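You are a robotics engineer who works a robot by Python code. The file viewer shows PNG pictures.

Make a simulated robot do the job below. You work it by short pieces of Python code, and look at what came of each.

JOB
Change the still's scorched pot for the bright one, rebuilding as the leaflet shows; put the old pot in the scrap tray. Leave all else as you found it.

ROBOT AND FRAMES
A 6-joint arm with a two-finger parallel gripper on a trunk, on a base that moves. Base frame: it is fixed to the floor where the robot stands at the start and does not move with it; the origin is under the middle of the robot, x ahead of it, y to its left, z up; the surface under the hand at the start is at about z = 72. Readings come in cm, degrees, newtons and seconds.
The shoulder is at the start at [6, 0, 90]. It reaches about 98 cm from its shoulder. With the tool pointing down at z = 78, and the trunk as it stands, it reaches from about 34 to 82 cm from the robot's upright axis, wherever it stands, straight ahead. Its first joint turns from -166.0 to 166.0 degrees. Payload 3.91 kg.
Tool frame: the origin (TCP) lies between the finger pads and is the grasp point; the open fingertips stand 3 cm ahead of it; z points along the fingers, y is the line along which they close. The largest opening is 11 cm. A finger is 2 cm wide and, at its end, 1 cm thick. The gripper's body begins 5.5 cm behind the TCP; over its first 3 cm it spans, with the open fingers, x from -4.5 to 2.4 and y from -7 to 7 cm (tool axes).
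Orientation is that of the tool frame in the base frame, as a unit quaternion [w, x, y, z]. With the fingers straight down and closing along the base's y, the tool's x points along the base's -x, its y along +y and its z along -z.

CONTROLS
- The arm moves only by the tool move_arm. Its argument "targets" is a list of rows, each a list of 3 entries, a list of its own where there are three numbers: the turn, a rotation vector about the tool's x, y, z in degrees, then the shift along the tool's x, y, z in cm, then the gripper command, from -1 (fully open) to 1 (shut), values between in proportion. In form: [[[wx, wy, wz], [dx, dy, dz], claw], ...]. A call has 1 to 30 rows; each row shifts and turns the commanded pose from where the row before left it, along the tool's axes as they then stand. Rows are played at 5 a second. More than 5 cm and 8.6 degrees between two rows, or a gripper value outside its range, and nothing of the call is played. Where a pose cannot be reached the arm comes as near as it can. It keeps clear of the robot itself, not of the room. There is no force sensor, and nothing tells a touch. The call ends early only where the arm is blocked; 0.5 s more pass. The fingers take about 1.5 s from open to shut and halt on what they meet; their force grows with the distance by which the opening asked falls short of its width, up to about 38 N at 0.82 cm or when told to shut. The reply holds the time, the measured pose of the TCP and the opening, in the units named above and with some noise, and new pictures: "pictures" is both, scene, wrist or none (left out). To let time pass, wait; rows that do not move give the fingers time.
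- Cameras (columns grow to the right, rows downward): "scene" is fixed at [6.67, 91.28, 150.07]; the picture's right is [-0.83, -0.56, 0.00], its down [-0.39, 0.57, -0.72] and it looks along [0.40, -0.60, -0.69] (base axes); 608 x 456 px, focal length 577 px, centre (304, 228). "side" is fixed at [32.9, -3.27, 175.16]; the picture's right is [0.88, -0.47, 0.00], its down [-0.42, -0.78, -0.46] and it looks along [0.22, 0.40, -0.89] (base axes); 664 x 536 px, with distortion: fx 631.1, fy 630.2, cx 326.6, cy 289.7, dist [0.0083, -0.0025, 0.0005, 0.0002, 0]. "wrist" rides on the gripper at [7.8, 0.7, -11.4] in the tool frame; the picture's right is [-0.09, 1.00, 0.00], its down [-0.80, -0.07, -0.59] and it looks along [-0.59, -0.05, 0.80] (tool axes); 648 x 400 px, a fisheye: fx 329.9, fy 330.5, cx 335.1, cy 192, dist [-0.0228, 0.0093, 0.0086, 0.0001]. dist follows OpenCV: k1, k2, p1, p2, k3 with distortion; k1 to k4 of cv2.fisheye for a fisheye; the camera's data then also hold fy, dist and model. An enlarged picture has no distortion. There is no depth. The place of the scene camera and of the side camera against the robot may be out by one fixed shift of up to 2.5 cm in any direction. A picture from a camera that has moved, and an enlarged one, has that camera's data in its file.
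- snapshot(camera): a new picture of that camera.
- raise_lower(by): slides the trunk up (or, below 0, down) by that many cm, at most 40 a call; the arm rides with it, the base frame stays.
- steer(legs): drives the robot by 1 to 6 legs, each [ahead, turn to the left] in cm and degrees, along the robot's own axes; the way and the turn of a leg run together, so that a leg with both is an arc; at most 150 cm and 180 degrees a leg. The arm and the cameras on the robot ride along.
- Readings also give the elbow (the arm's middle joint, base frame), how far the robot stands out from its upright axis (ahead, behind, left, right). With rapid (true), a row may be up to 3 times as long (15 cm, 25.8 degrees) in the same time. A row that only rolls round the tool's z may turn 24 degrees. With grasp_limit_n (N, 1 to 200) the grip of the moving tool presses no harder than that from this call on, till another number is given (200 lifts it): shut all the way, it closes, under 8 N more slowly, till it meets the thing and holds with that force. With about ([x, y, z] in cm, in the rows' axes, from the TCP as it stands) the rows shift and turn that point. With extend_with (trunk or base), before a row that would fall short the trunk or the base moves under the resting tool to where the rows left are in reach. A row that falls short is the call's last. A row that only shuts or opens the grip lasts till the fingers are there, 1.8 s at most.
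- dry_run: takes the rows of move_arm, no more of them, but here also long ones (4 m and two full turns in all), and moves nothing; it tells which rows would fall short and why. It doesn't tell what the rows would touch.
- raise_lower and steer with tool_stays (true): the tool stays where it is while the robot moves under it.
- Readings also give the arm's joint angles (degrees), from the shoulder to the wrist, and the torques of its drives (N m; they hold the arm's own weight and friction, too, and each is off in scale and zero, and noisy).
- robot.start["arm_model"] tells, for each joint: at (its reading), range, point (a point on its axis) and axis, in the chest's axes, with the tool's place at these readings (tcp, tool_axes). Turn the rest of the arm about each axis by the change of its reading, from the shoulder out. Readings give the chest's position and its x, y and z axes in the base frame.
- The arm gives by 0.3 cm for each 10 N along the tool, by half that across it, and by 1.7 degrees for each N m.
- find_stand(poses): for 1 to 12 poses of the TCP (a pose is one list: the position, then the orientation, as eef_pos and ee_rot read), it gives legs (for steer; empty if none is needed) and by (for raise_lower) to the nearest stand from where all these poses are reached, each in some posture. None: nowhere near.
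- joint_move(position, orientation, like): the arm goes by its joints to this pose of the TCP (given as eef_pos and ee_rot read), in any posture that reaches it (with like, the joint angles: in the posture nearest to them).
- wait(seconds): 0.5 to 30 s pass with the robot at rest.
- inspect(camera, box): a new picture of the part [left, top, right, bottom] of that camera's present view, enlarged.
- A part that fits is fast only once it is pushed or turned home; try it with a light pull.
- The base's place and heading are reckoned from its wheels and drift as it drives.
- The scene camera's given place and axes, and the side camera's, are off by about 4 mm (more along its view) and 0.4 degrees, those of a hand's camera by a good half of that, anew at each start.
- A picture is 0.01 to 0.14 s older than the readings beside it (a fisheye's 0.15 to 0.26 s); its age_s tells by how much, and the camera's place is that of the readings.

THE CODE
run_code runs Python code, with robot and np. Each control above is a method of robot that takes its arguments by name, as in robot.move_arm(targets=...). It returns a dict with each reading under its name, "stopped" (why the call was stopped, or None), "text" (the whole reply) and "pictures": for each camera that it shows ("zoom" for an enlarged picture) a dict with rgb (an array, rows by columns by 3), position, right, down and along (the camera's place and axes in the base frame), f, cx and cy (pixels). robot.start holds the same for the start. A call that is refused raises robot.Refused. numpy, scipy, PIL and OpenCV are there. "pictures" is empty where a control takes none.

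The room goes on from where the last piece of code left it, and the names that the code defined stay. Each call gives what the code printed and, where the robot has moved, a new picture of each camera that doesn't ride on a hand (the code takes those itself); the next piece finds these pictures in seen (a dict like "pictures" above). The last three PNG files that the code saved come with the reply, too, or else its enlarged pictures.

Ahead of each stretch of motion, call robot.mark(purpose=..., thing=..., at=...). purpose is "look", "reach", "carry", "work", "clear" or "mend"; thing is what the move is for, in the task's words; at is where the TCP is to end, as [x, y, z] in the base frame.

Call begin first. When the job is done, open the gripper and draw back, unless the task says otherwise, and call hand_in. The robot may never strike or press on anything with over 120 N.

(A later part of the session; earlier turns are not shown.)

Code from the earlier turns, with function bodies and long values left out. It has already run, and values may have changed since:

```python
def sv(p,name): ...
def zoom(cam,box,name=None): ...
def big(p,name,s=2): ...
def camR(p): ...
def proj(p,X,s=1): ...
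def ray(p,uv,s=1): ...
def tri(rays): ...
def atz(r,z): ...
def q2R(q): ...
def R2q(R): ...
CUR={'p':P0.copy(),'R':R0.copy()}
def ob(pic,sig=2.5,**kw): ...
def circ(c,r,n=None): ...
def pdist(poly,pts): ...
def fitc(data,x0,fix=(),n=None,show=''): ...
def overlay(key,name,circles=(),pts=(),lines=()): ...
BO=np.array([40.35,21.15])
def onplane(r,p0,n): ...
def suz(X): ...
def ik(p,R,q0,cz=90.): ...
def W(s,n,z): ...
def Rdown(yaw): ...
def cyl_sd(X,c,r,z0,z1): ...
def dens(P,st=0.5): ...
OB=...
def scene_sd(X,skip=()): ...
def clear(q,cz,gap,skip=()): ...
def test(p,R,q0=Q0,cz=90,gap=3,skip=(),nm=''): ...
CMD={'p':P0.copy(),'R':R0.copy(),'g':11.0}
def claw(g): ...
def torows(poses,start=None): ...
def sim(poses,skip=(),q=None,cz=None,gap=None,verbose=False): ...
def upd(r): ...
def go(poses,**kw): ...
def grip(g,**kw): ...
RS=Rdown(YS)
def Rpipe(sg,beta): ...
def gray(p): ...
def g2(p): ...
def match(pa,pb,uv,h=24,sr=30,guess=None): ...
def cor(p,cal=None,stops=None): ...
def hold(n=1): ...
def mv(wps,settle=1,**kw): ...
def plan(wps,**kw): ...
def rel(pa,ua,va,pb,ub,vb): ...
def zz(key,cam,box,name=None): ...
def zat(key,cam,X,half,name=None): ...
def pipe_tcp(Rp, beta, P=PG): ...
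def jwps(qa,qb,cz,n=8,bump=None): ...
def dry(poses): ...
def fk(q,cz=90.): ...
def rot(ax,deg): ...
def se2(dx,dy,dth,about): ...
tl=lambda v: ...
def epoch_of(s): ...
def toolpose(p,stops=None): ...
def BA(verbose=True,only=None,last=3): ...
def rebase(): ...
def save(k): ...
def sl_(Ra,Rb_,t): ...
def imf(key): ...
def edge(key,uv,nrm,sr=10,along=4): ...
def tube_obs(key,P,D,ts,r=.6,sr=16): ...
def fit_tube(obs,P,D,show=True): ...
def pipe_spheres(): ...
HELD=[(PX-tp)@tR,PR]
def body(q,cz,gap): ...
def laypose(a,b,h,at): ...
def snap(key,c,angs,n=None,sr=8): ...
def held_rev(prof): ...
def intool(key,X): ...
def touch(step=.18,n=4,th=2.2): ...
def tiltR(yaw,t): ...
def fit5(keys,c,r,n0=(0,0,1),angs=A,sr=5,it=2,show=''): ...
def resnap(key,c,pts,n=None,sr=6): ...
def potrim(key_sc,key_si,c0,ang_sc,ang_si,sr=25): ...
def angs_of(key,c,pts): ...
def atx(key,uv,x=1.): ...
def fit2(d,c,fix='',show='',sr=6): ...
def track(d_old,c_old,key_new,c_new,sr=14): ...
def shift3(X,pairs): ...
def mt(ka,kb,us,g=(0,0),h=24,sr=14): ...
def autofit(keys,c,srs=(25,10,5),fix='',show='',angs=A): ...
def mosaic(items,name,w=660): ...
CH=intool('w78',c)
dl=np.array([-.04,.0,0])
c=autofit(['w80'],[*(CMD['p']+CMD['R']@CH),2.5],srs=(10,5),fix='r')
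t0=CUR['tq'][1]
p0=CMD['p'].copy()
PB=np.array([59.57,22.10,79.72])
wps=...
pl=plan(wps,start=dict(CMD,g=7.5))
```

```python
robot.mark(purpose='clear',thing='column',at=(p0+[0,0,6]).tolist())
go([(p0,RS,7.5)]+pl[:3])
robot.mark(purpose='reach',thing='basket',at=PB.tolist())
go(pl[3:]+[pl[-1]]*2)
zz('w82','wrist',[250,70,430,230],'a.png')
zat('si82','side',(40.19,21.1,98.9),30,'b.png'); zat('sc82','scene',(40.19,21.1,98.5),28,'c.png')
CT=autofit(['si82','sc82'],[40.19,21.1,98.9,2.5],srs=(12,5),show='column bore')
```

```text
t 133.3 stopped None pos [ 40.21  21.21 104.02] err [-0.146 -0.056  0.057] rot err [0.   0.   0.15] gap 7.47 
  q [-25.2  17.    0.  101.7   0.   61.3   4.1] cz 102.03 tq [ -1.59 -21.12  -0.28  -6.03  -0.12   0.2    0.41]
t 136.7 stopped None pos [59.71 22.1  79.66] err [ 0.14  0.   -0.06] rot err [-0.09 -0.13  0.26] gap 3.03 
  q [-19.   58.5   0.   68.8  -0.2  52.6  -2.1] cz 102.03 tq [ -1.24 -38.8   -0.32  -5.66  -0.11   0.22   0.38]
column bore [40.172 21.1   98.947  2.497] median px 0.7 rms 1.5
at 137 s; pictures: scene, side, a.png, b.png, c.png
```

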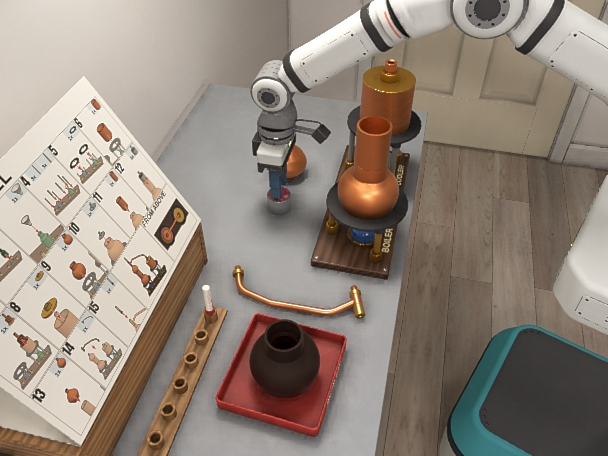

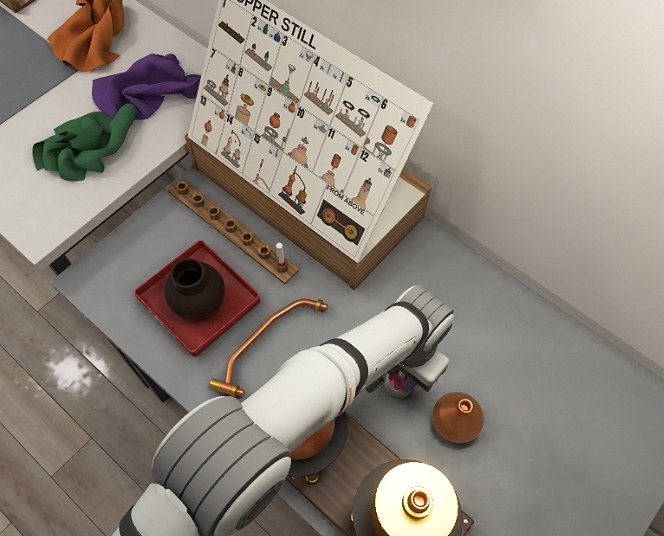

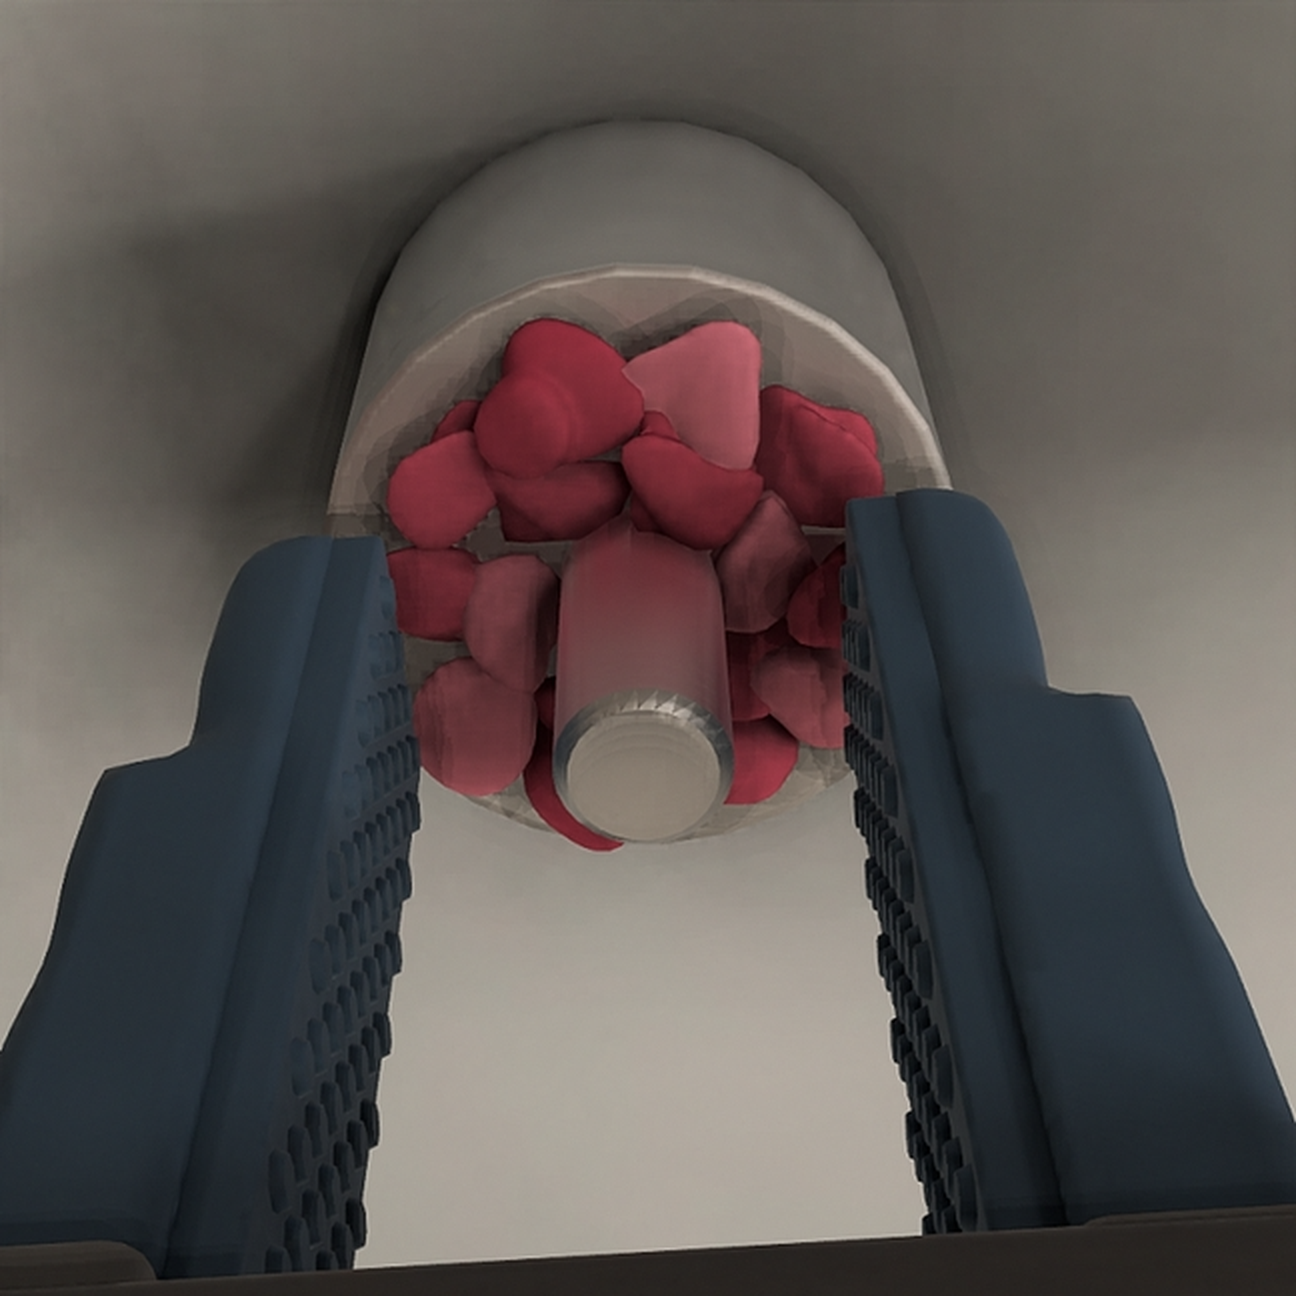

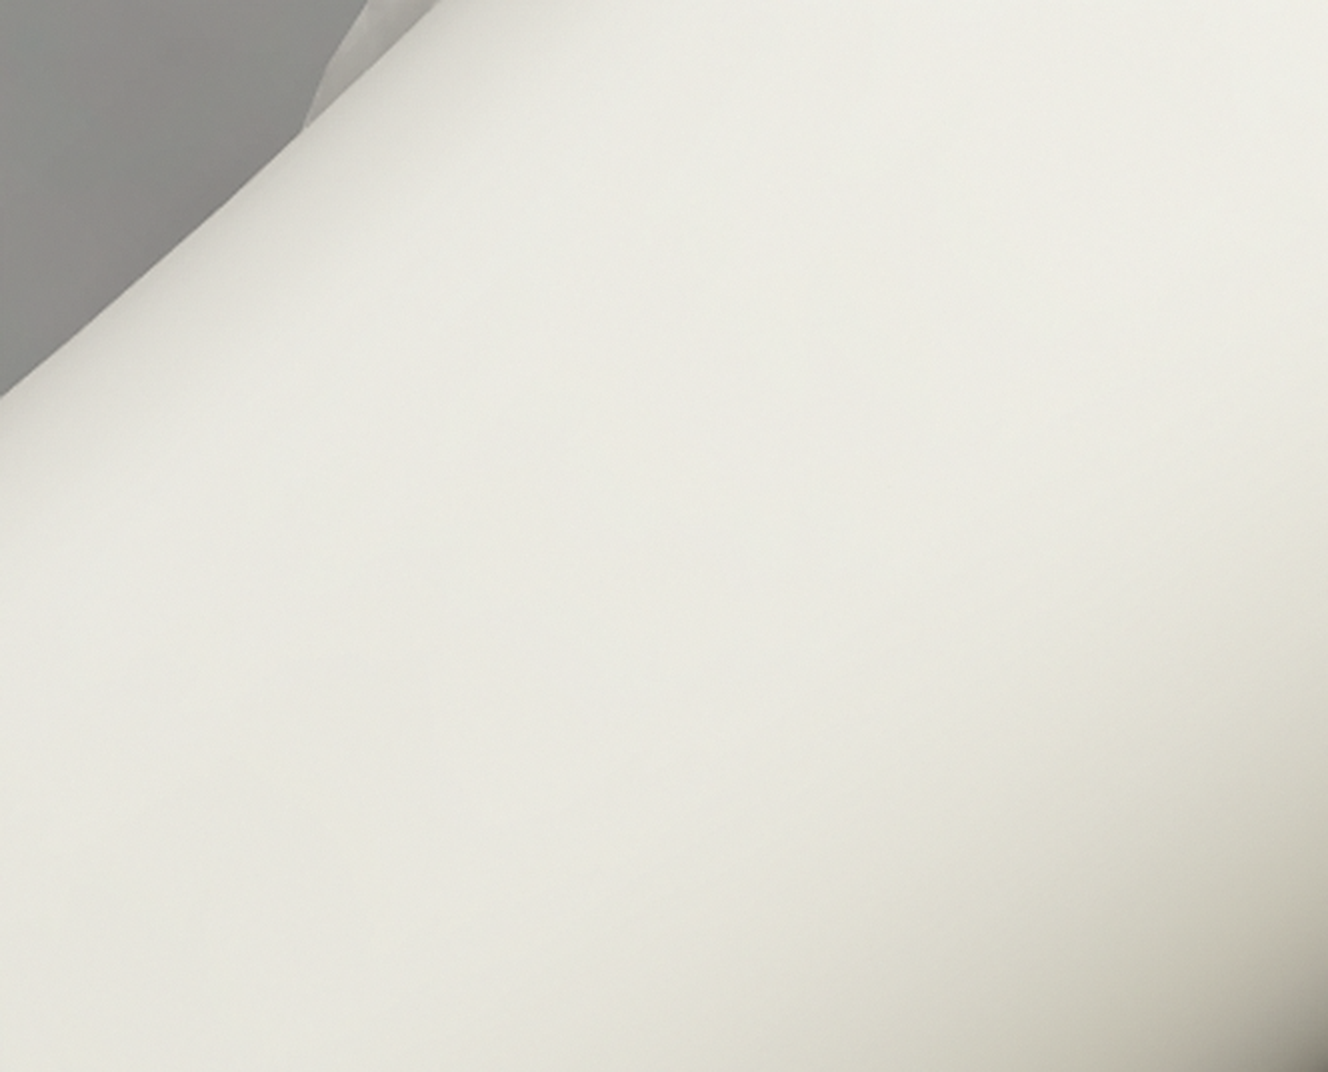

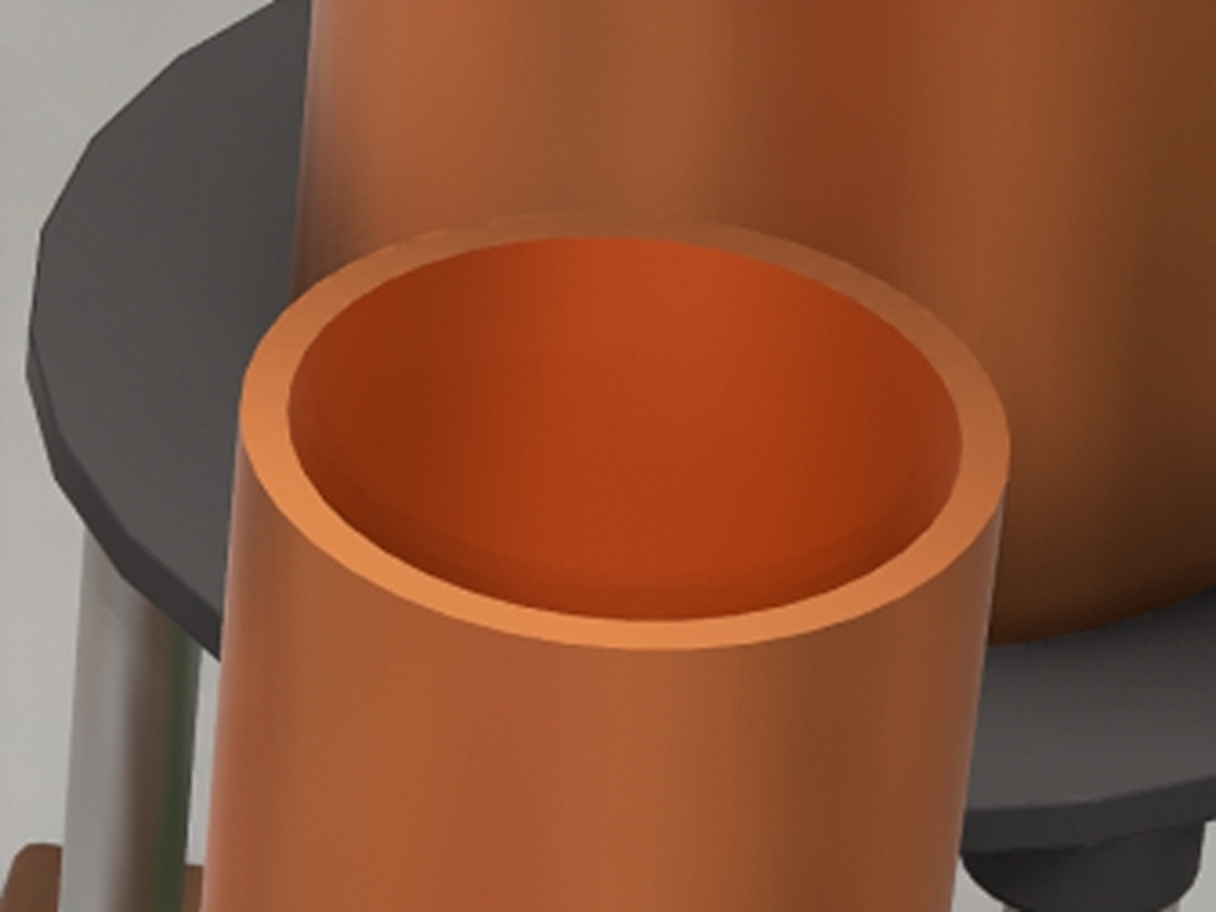

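```python
go([(PB,RS,0)],grasp_limit_n=18); save('basket_pick')
zz('w83','wrist',[250,70,430,230],'a.png')
```

```text
t 138.5 stopped None pos [59.74 22.09 79.68] err [ 0.17 -0.01 -0.04] rot err [-0.11 -0.02  0.38] gap 1.11 
  q [-18.9  58.6   0.   68.6  -0.1  52.8  -2.2] cz 102.03 tq [ -0.97 -37.06  -0.01  -5.64  -0.07   0.22   0.33]
at 139 s; pictures: scene, side, a.png
```

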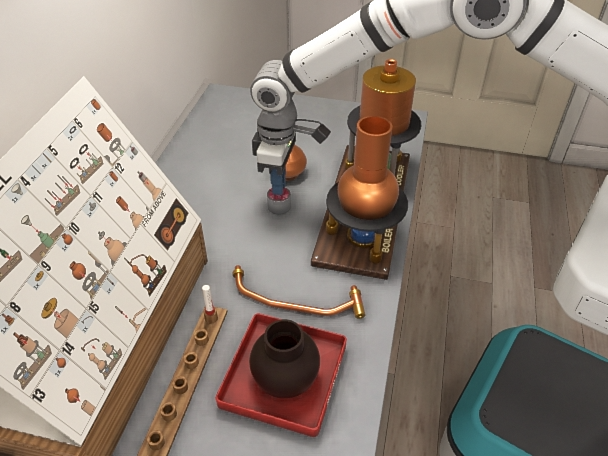

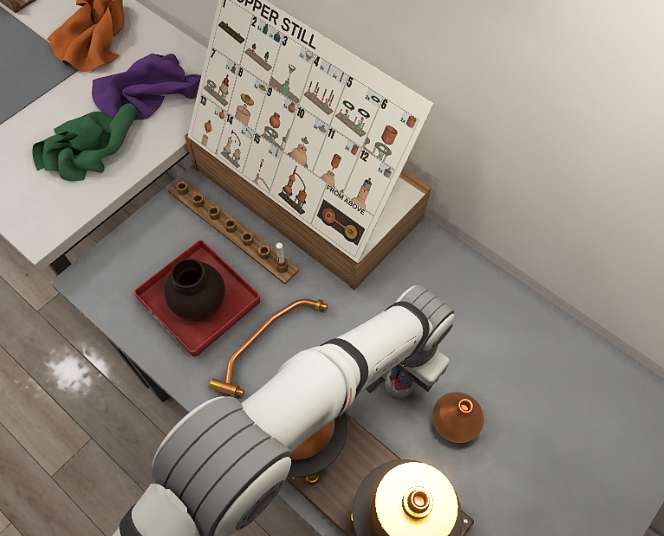

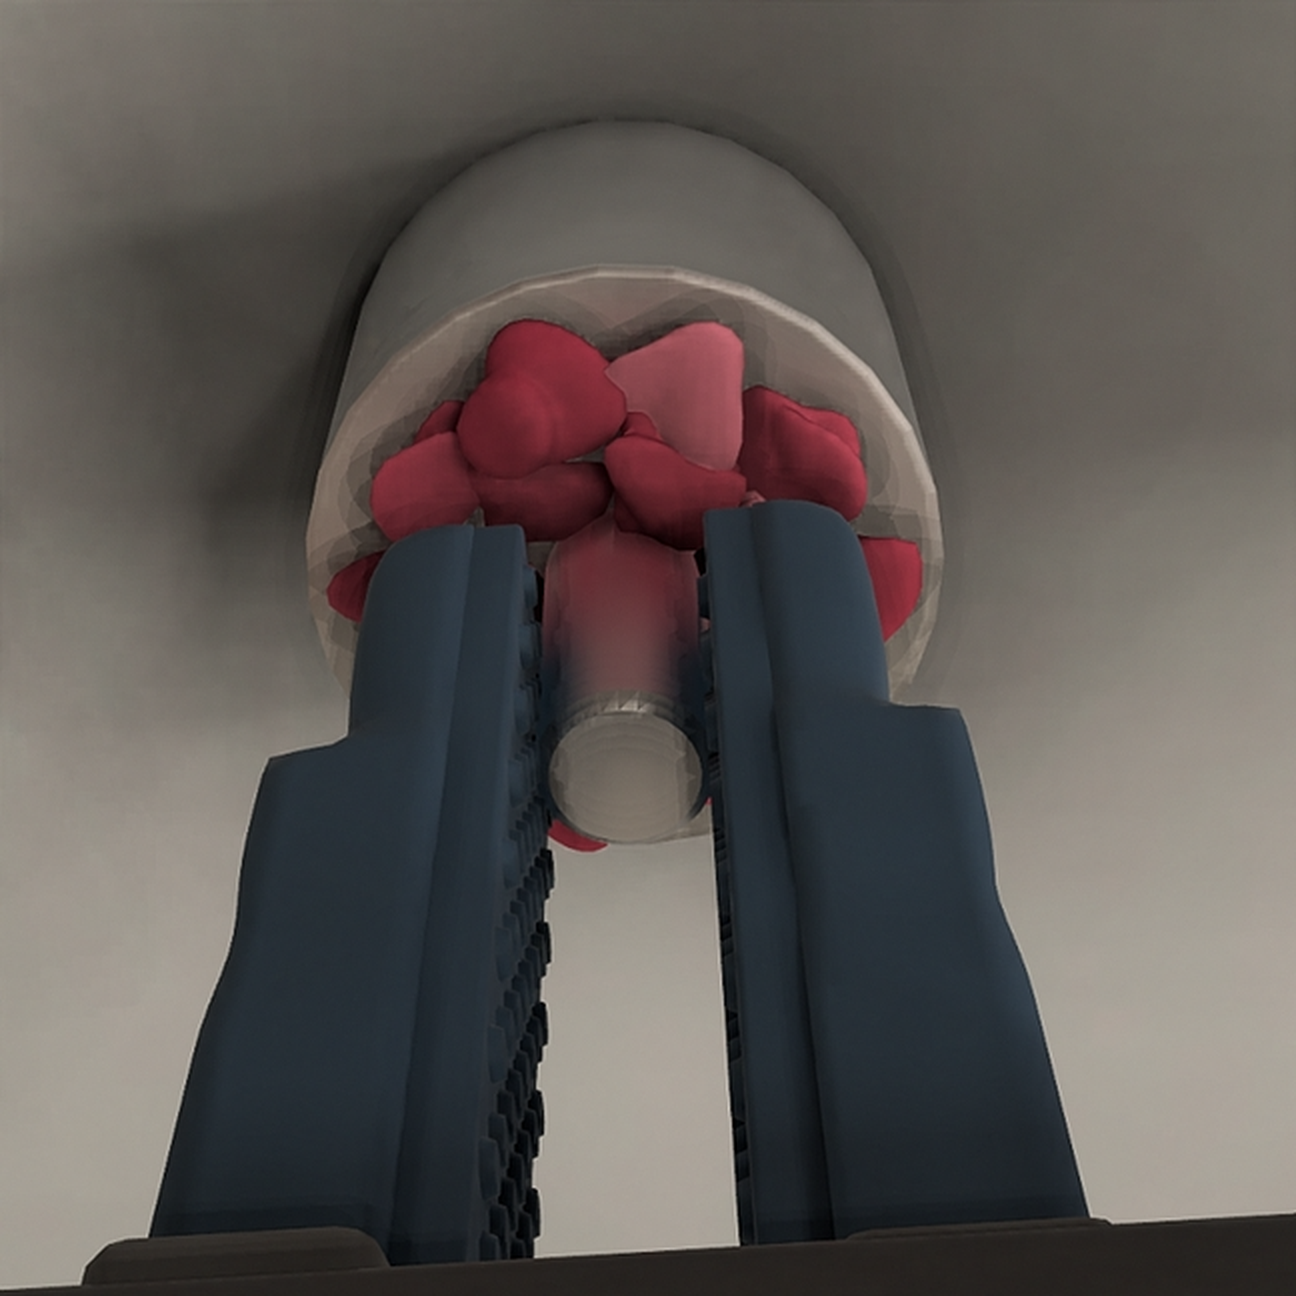

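```python
bt=[(307,560),(318,470),(345,410),(390,355),(450,307),(520,278),(600,265),(680,267),(750,289),(820,328),(875,378),(915,440),(938,510),(943,570),(935,630),(312,620),(330,670)]
c=fit2({'w83':bt},[PB[0],PB[1],76,2.37],fix='r',show='basket top'); BT=intool('w83',c); print(BT)
bb=[(385,250),(420,198),(470,158),(530,132),(600,120),(670,123),(740,146),(800,186),(850,240)]
c2=fit2({'w83':bb},[c[0],c[1],72.1,2.37],fix='xyr',show='basket bottom'); print(intool('w83',c2))
BASOB=OB.pop('basket_down'); held_rev([(4.2,2.37),(7.1,2.37)])
PBN=np.array([40.172+.03,21.10+.14,99.9])-RS@np.r_[BT[:2],0]; p0=CMD['p'].copy(); print(PBN)
wps=[dict(p=p0+[-.5,0,18],v=4,b=6),dict(p=np.array([52,21.6,111]),v=4,b=6),dict(p=PBN+[.3,0,10.8],v=3,b=2),dict(p=PBN+[0,0,7.3],v=1.5)]
pl=plan(wps); sim(pl,gap=1.1); print(dry(pl))
```

```text
basket top raw [59.538 22.071 75.792  2.37 ] rms px 1.7
basket top [59.561 22.09  75.738  2.37 ] rms px 1.3
[ 0.012 -0.006  3.982]
basket bottom raw [59.561 22.09  72.214  2.37 ] rms px 3.9
basket bottom [59.561 22.09  72.268  2.37 ] rms px 2.3
[ 0.012 -0.006  7.452]
[40.211 21.25  99.9  ]
17 rows; q min [-25.  15.   0.  66.  -0.  53.  -2.] max [-19.  59.   0.  99.   0.  77.   4.] max dq [1. 4. 0. 6. 0. 4. 1.] end [-25.  16.   0.  99.   0.  66.   4.]
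   [(0.7, 'column', 'held', 16), (1.1, 'table', 'held', 0), (4.5, 'head_down', 'held', 0), (4.7, 'pot', 'cam', 0), (8.2, 'ring', 'cam', 0)]
every row is in reach
at 139 s; pictures: scene, side
```

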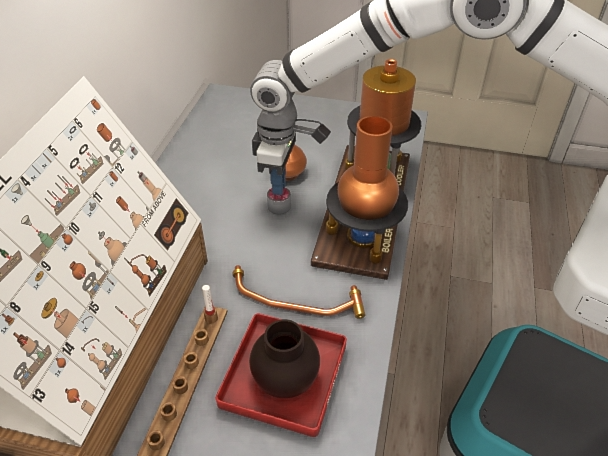

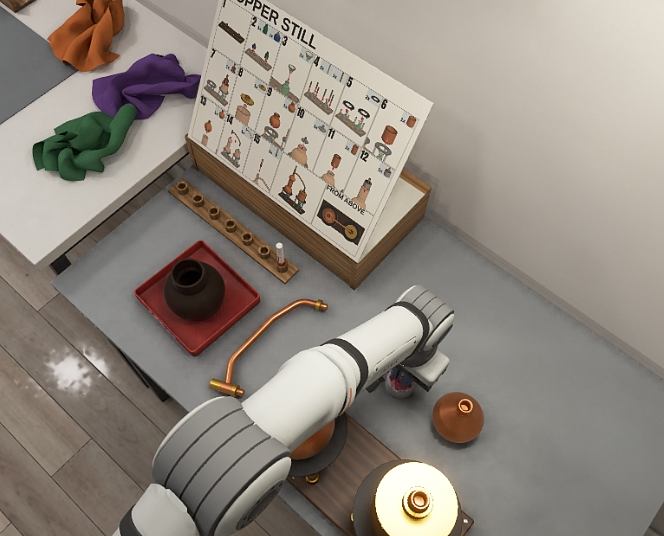

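```python
robot.mark(purpose='carry',thing='basket',at=PBN.tolist())
go(pl+[pl[-1]]*2)
zz('w84','wrist',[250,70,430,230],'a.png')
zat('sc84','scene',(40.19,21.1,100),30,'b.png')
zat('si84','side',(40.19,21.1,100),32,'c.png')
```

```text
t 142.4 stopped None pos [ 40.35  21.36 107.24] err [0.139 0.11  0.04 ] rot err [-0.11 -0.02  0.38] gap 1.11 
  q [-25.4  15.5   0.   98.7  -0.1  65.9   4.2] cz 102.03 tq [ -1.03 -22.14  -0.3   -6.53  -0.1    0.32   0.37]
at 142 s; pictures: scene, side, a.png, b.png, c.png
```

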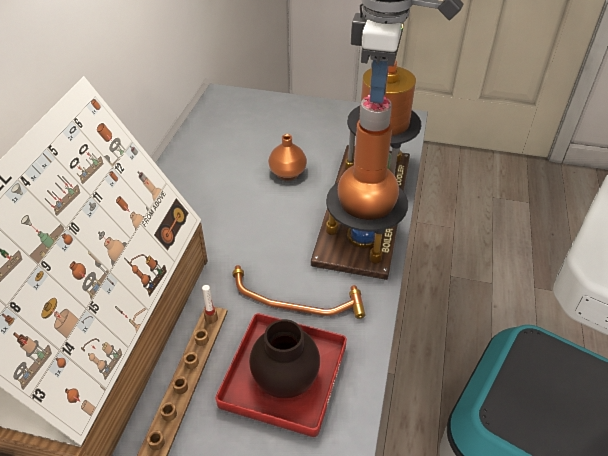

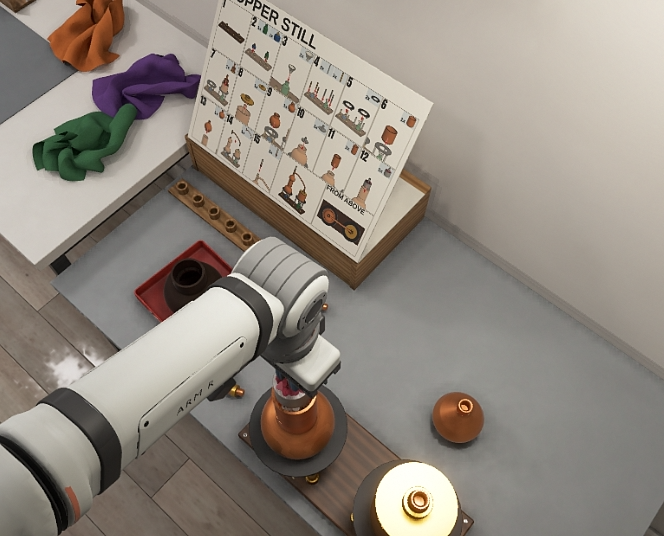

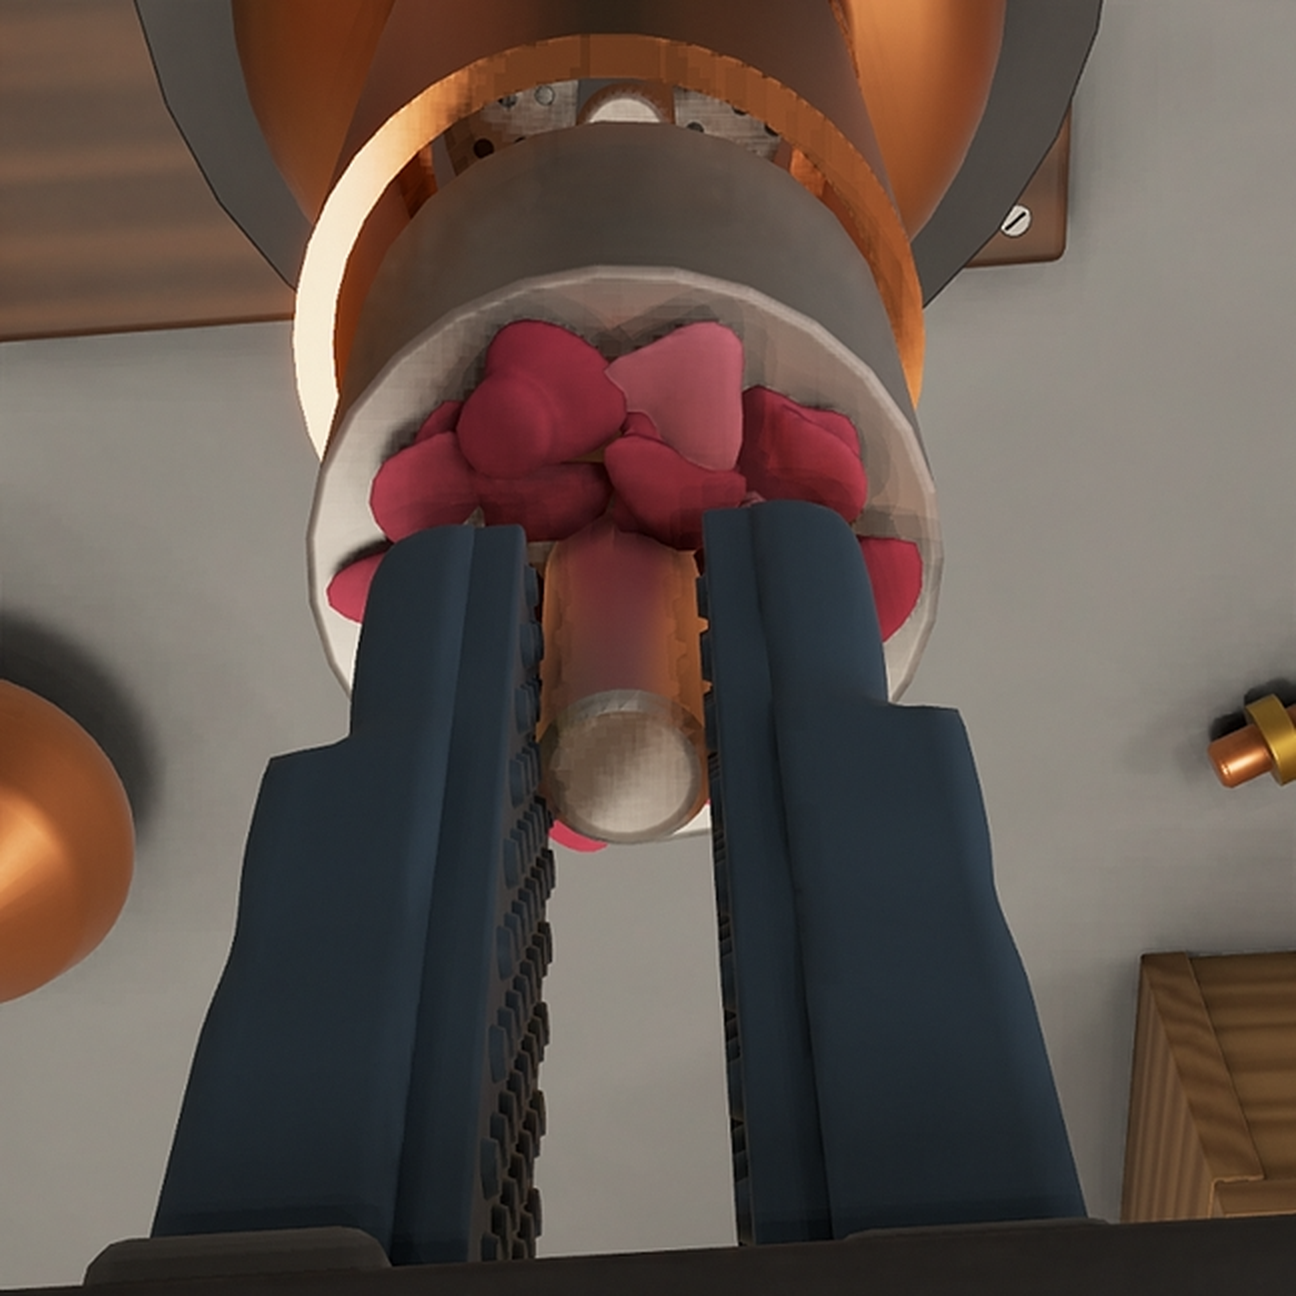

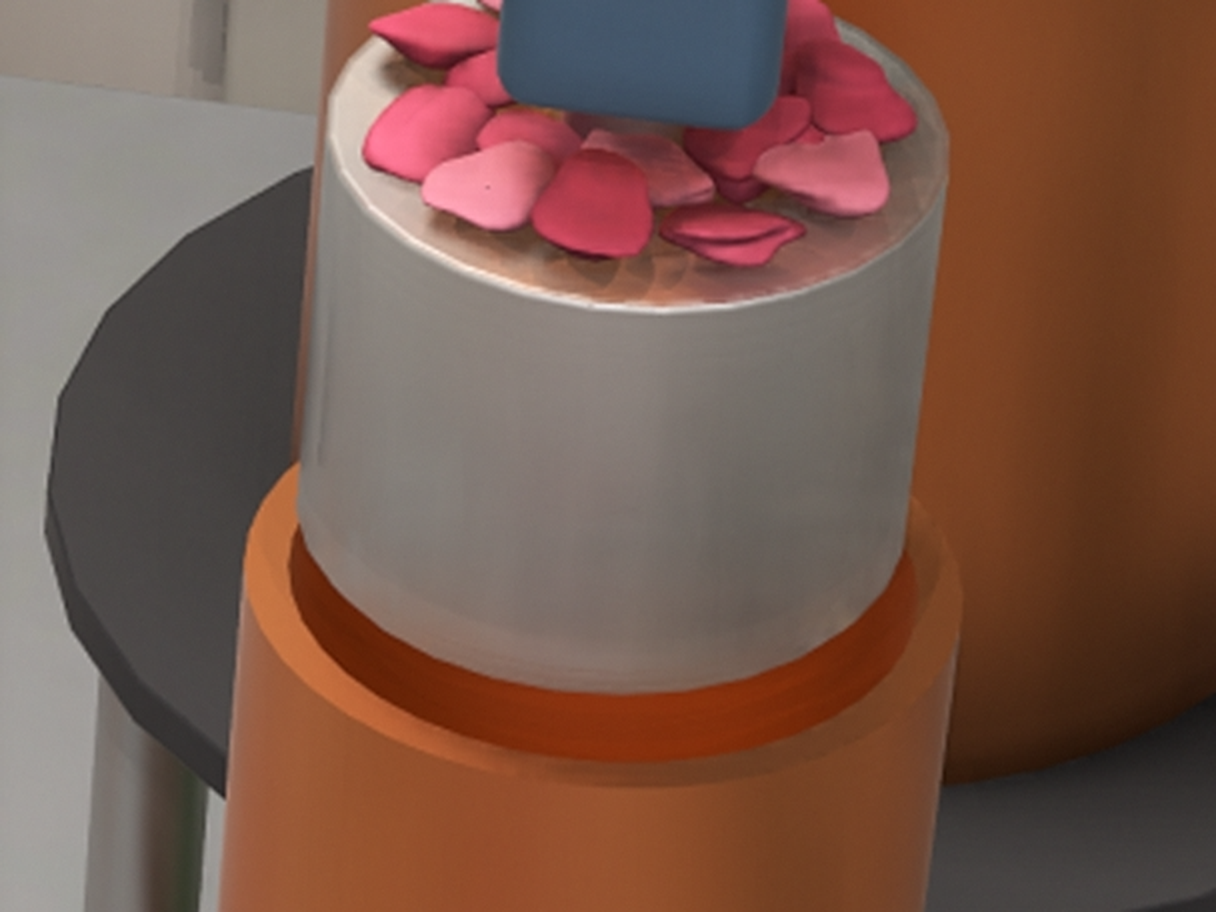

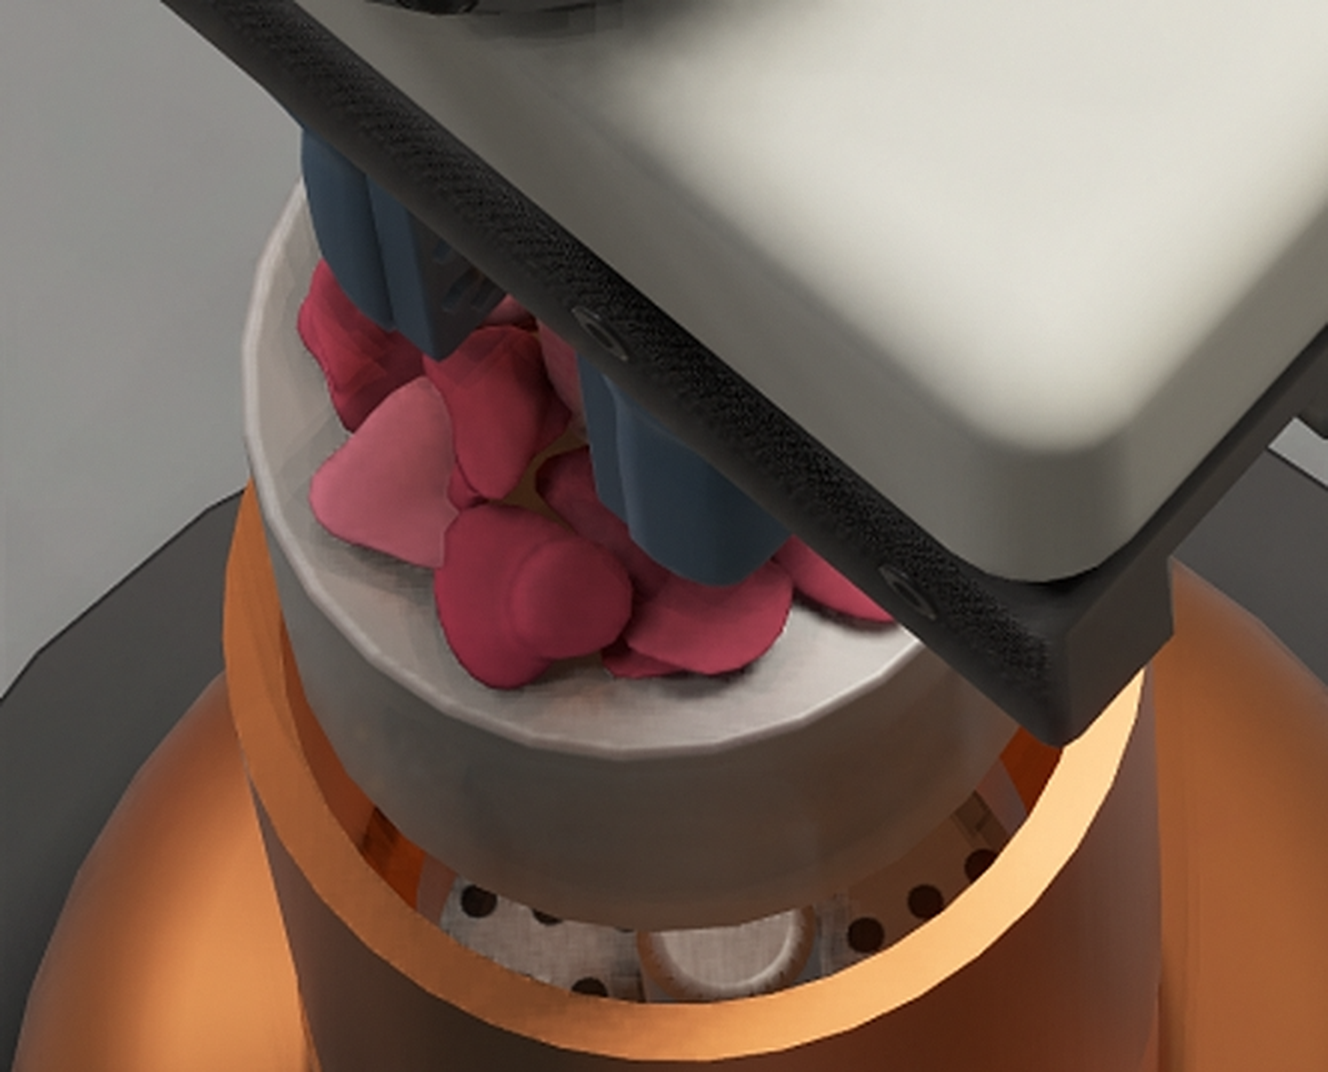

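```python
bf={'sc84':[(300,535),(320,572),(350,608),(390,640),(440,665),(500,683),(560,692),(630,693),(700,690),(760,675),(820,650),(865,615),(895,570)],
    'si84':[(300,670),(325,735),(370,795),(420,848),(480,892),(560,920),(640,930),(720,926),(800,908),(860,880),(920,842),(975,785)]}
cb=fit2(bf,[40.25,21.2,99.7,2.37],show='basket foot')
bo={'sc84':[(288,570),(300,615),(340,668),(400,712),(480,745),(560,759),(640,762),(720,755),(800,732),(870,688),(908,635),(916,595)],
    'si84':[(285,690),(305,765),(350,845),(410,910),(490,965),(580,995),(670,1003),(760,994),(850,968),(930,922),(1000,855),(1050,775)]}
cr=fit2(bo,[40.17,21.1,98.9,2.5],show='bore')
print('need',cr-cb)
ro=[(295,330),(305,255),(340,185),(390,120),(450,75),(520,46),(600,34),(690,44),(770,76),(840,132),(890,200),(918,280),(924,350),(300,410)]
rW=fit2({'w84':ro},[40.19,21.1,98.9,2.85],fix='r',show='rim wrist'); it=intool('w84',rW); print(it,'need',RS@(it-BT))
```

```text
basket foot raw [40.231 21.211 99.512  2.358] rms px 1.8
basket foot [40.226 21.198 99.529  2.356] rms px 1.7
bore raw [40.211 21.06  98.895  2.489] rms px 1.5
bore [40.215 21.054 98.898  2.486] rms px 1.4
need [-0.011 -0.144 -0.63   0.13 ]
rim wrist raw [40.264 21.117 98.907  2.85 ] rms px 1.1
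rim wrist [40.269 21.117 98.886  2.85 ] rms px 0.4
[-0.007 -0.145  8.314] need [ 0.067 -0.123 -4.332]
at 142 s; pictures: none, as the robot has not moved
```

```python
p0=CMD['p'].copy(); dl=np.array([.03,-.12,0])
go([(p0+dl*.8+[0,0,-.2],RS,0),(p0+dl+[0,0,-.42],RS,0),(p0+dl+[0,0,-.42],RS,0)])
zz('w85','wrist',[250,70,430,230])
zat('sc85','scene',(40.19,21.1,100),30,'b.png')
zat('si85','side',(40.19,21.1,100),32)
pr=mt('sc84','sc85',[(480,200),(600,215),(740,235)],(0,40),h=30,sr=30)+mt('si84','si85',[(445,540),(560,640),(640,640)],(10,25),h=35,sr=30)
s=shift3([40.23,21.2,103.3],pr); print('need',cr[:3]-cb[:3]-s)
an=angs_of('w84',rW,ro); r2=rW.copy()
for s_ in (20,8,5): r2=fitc({'w85':snap('w85',r2,an,sr=s_)},r2,fix='r')
print('wrist need',RS@(intool('w85',r2)-BT))
```

```text
t 143.2 stopped None pos [ 40.33  21.15 106.74] err [ 0.089  0.02  -0.04 ] rot err [-0.11 -0.02  0.26] gap 1.11 
  q [-25.2  15.7   0.   99.3  -0.1  65.1   4.1] cz 102.03 tq [ -1.63 -22.74  -0.2   -6.26  -0.15   0.25   0.42]
shift [ 0.019 -0.154 -0.501] res [-0.6  0.1  1.8  0.1 -0.9  0.  -0.4 -0.4  1.   0.1 -0.4  0.1]
need [-0.03   0.01  -0.129]
 [40.328 21.175 98.595  2.85 ] rms px 3.4
 [40.289 21.151 98.813  2.85 ] rms px 1.7
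 [40.292 21.15  98.801  2.85 ] rms px 1.2
wrist need [ 0.06   0.03  -3.997]
at 143 s; pictures: scene, side, b.png
```

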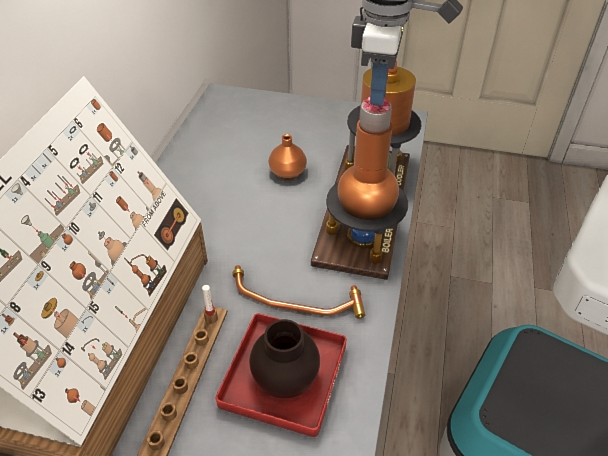

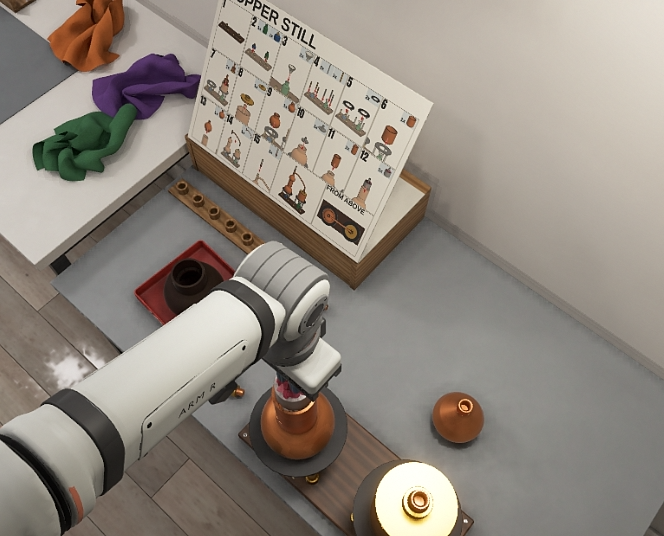

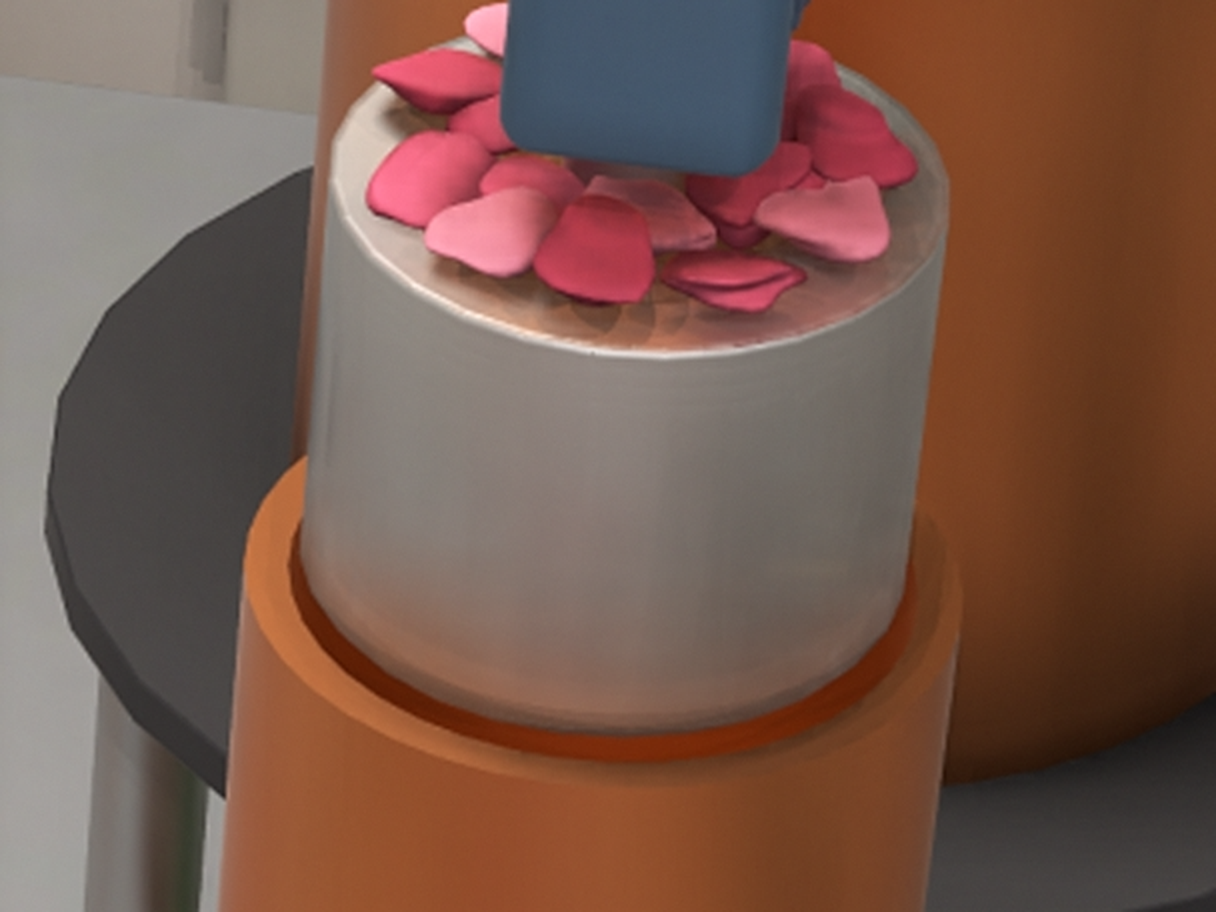

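```python
p0=CMD['p'].copy(); dl=np.array([.01,.02,0]); t0=CUR['tq'][1]
go([(p0+dl+[0,0,-z],RS,0) for z in (.2,.5,1.0)]); print(CUR['tq'][1]-t0)
if CUR['tq'][1]-t0<2.5:
    go([(p0+dl+[0,0,-z],RS,0) for z in (1.7,2.6,3.6,4.6,5.4,6.0,6.35,6.35)]); print(CUR['tq'][1]-t0)
zz('w86','wrist',[250,70,430,230],'a.png')
zat('sc86','scene',(40.19,21.1,96),45,'b.png')
```

```text
t 144.1 stopped None pos [ 40.23  21.17 105.73] err [-0.021  0.02  -0.05 ] rot err [-0.11 -0.02  0.38] gap 1.11 
  q [-25.3  16.    0.  100.3  -0.1  63.8   4.2] cz 102.03 tq [ -0.72 -21.96  -0.31  -6.55  -0.16   0.23   0.35]
0.7799999999999976
t 145.8 stopped None pos [ 40.45  21.1  100.27] err [ 0.199 -0.05  -0.16 ] rot err [-0.09 -0.13  0.38] gap 1.11 
  q [-25.2  19.4   0.  104.6  -0.1  56.1   4.1] cz 102.03 tq [ -0.79 -23.12  -0.32  -5.72  -0.13   0.17   0.33]
-0.38000000000000256
at 146 s; pictures: scene, side, a.png, b.png
```

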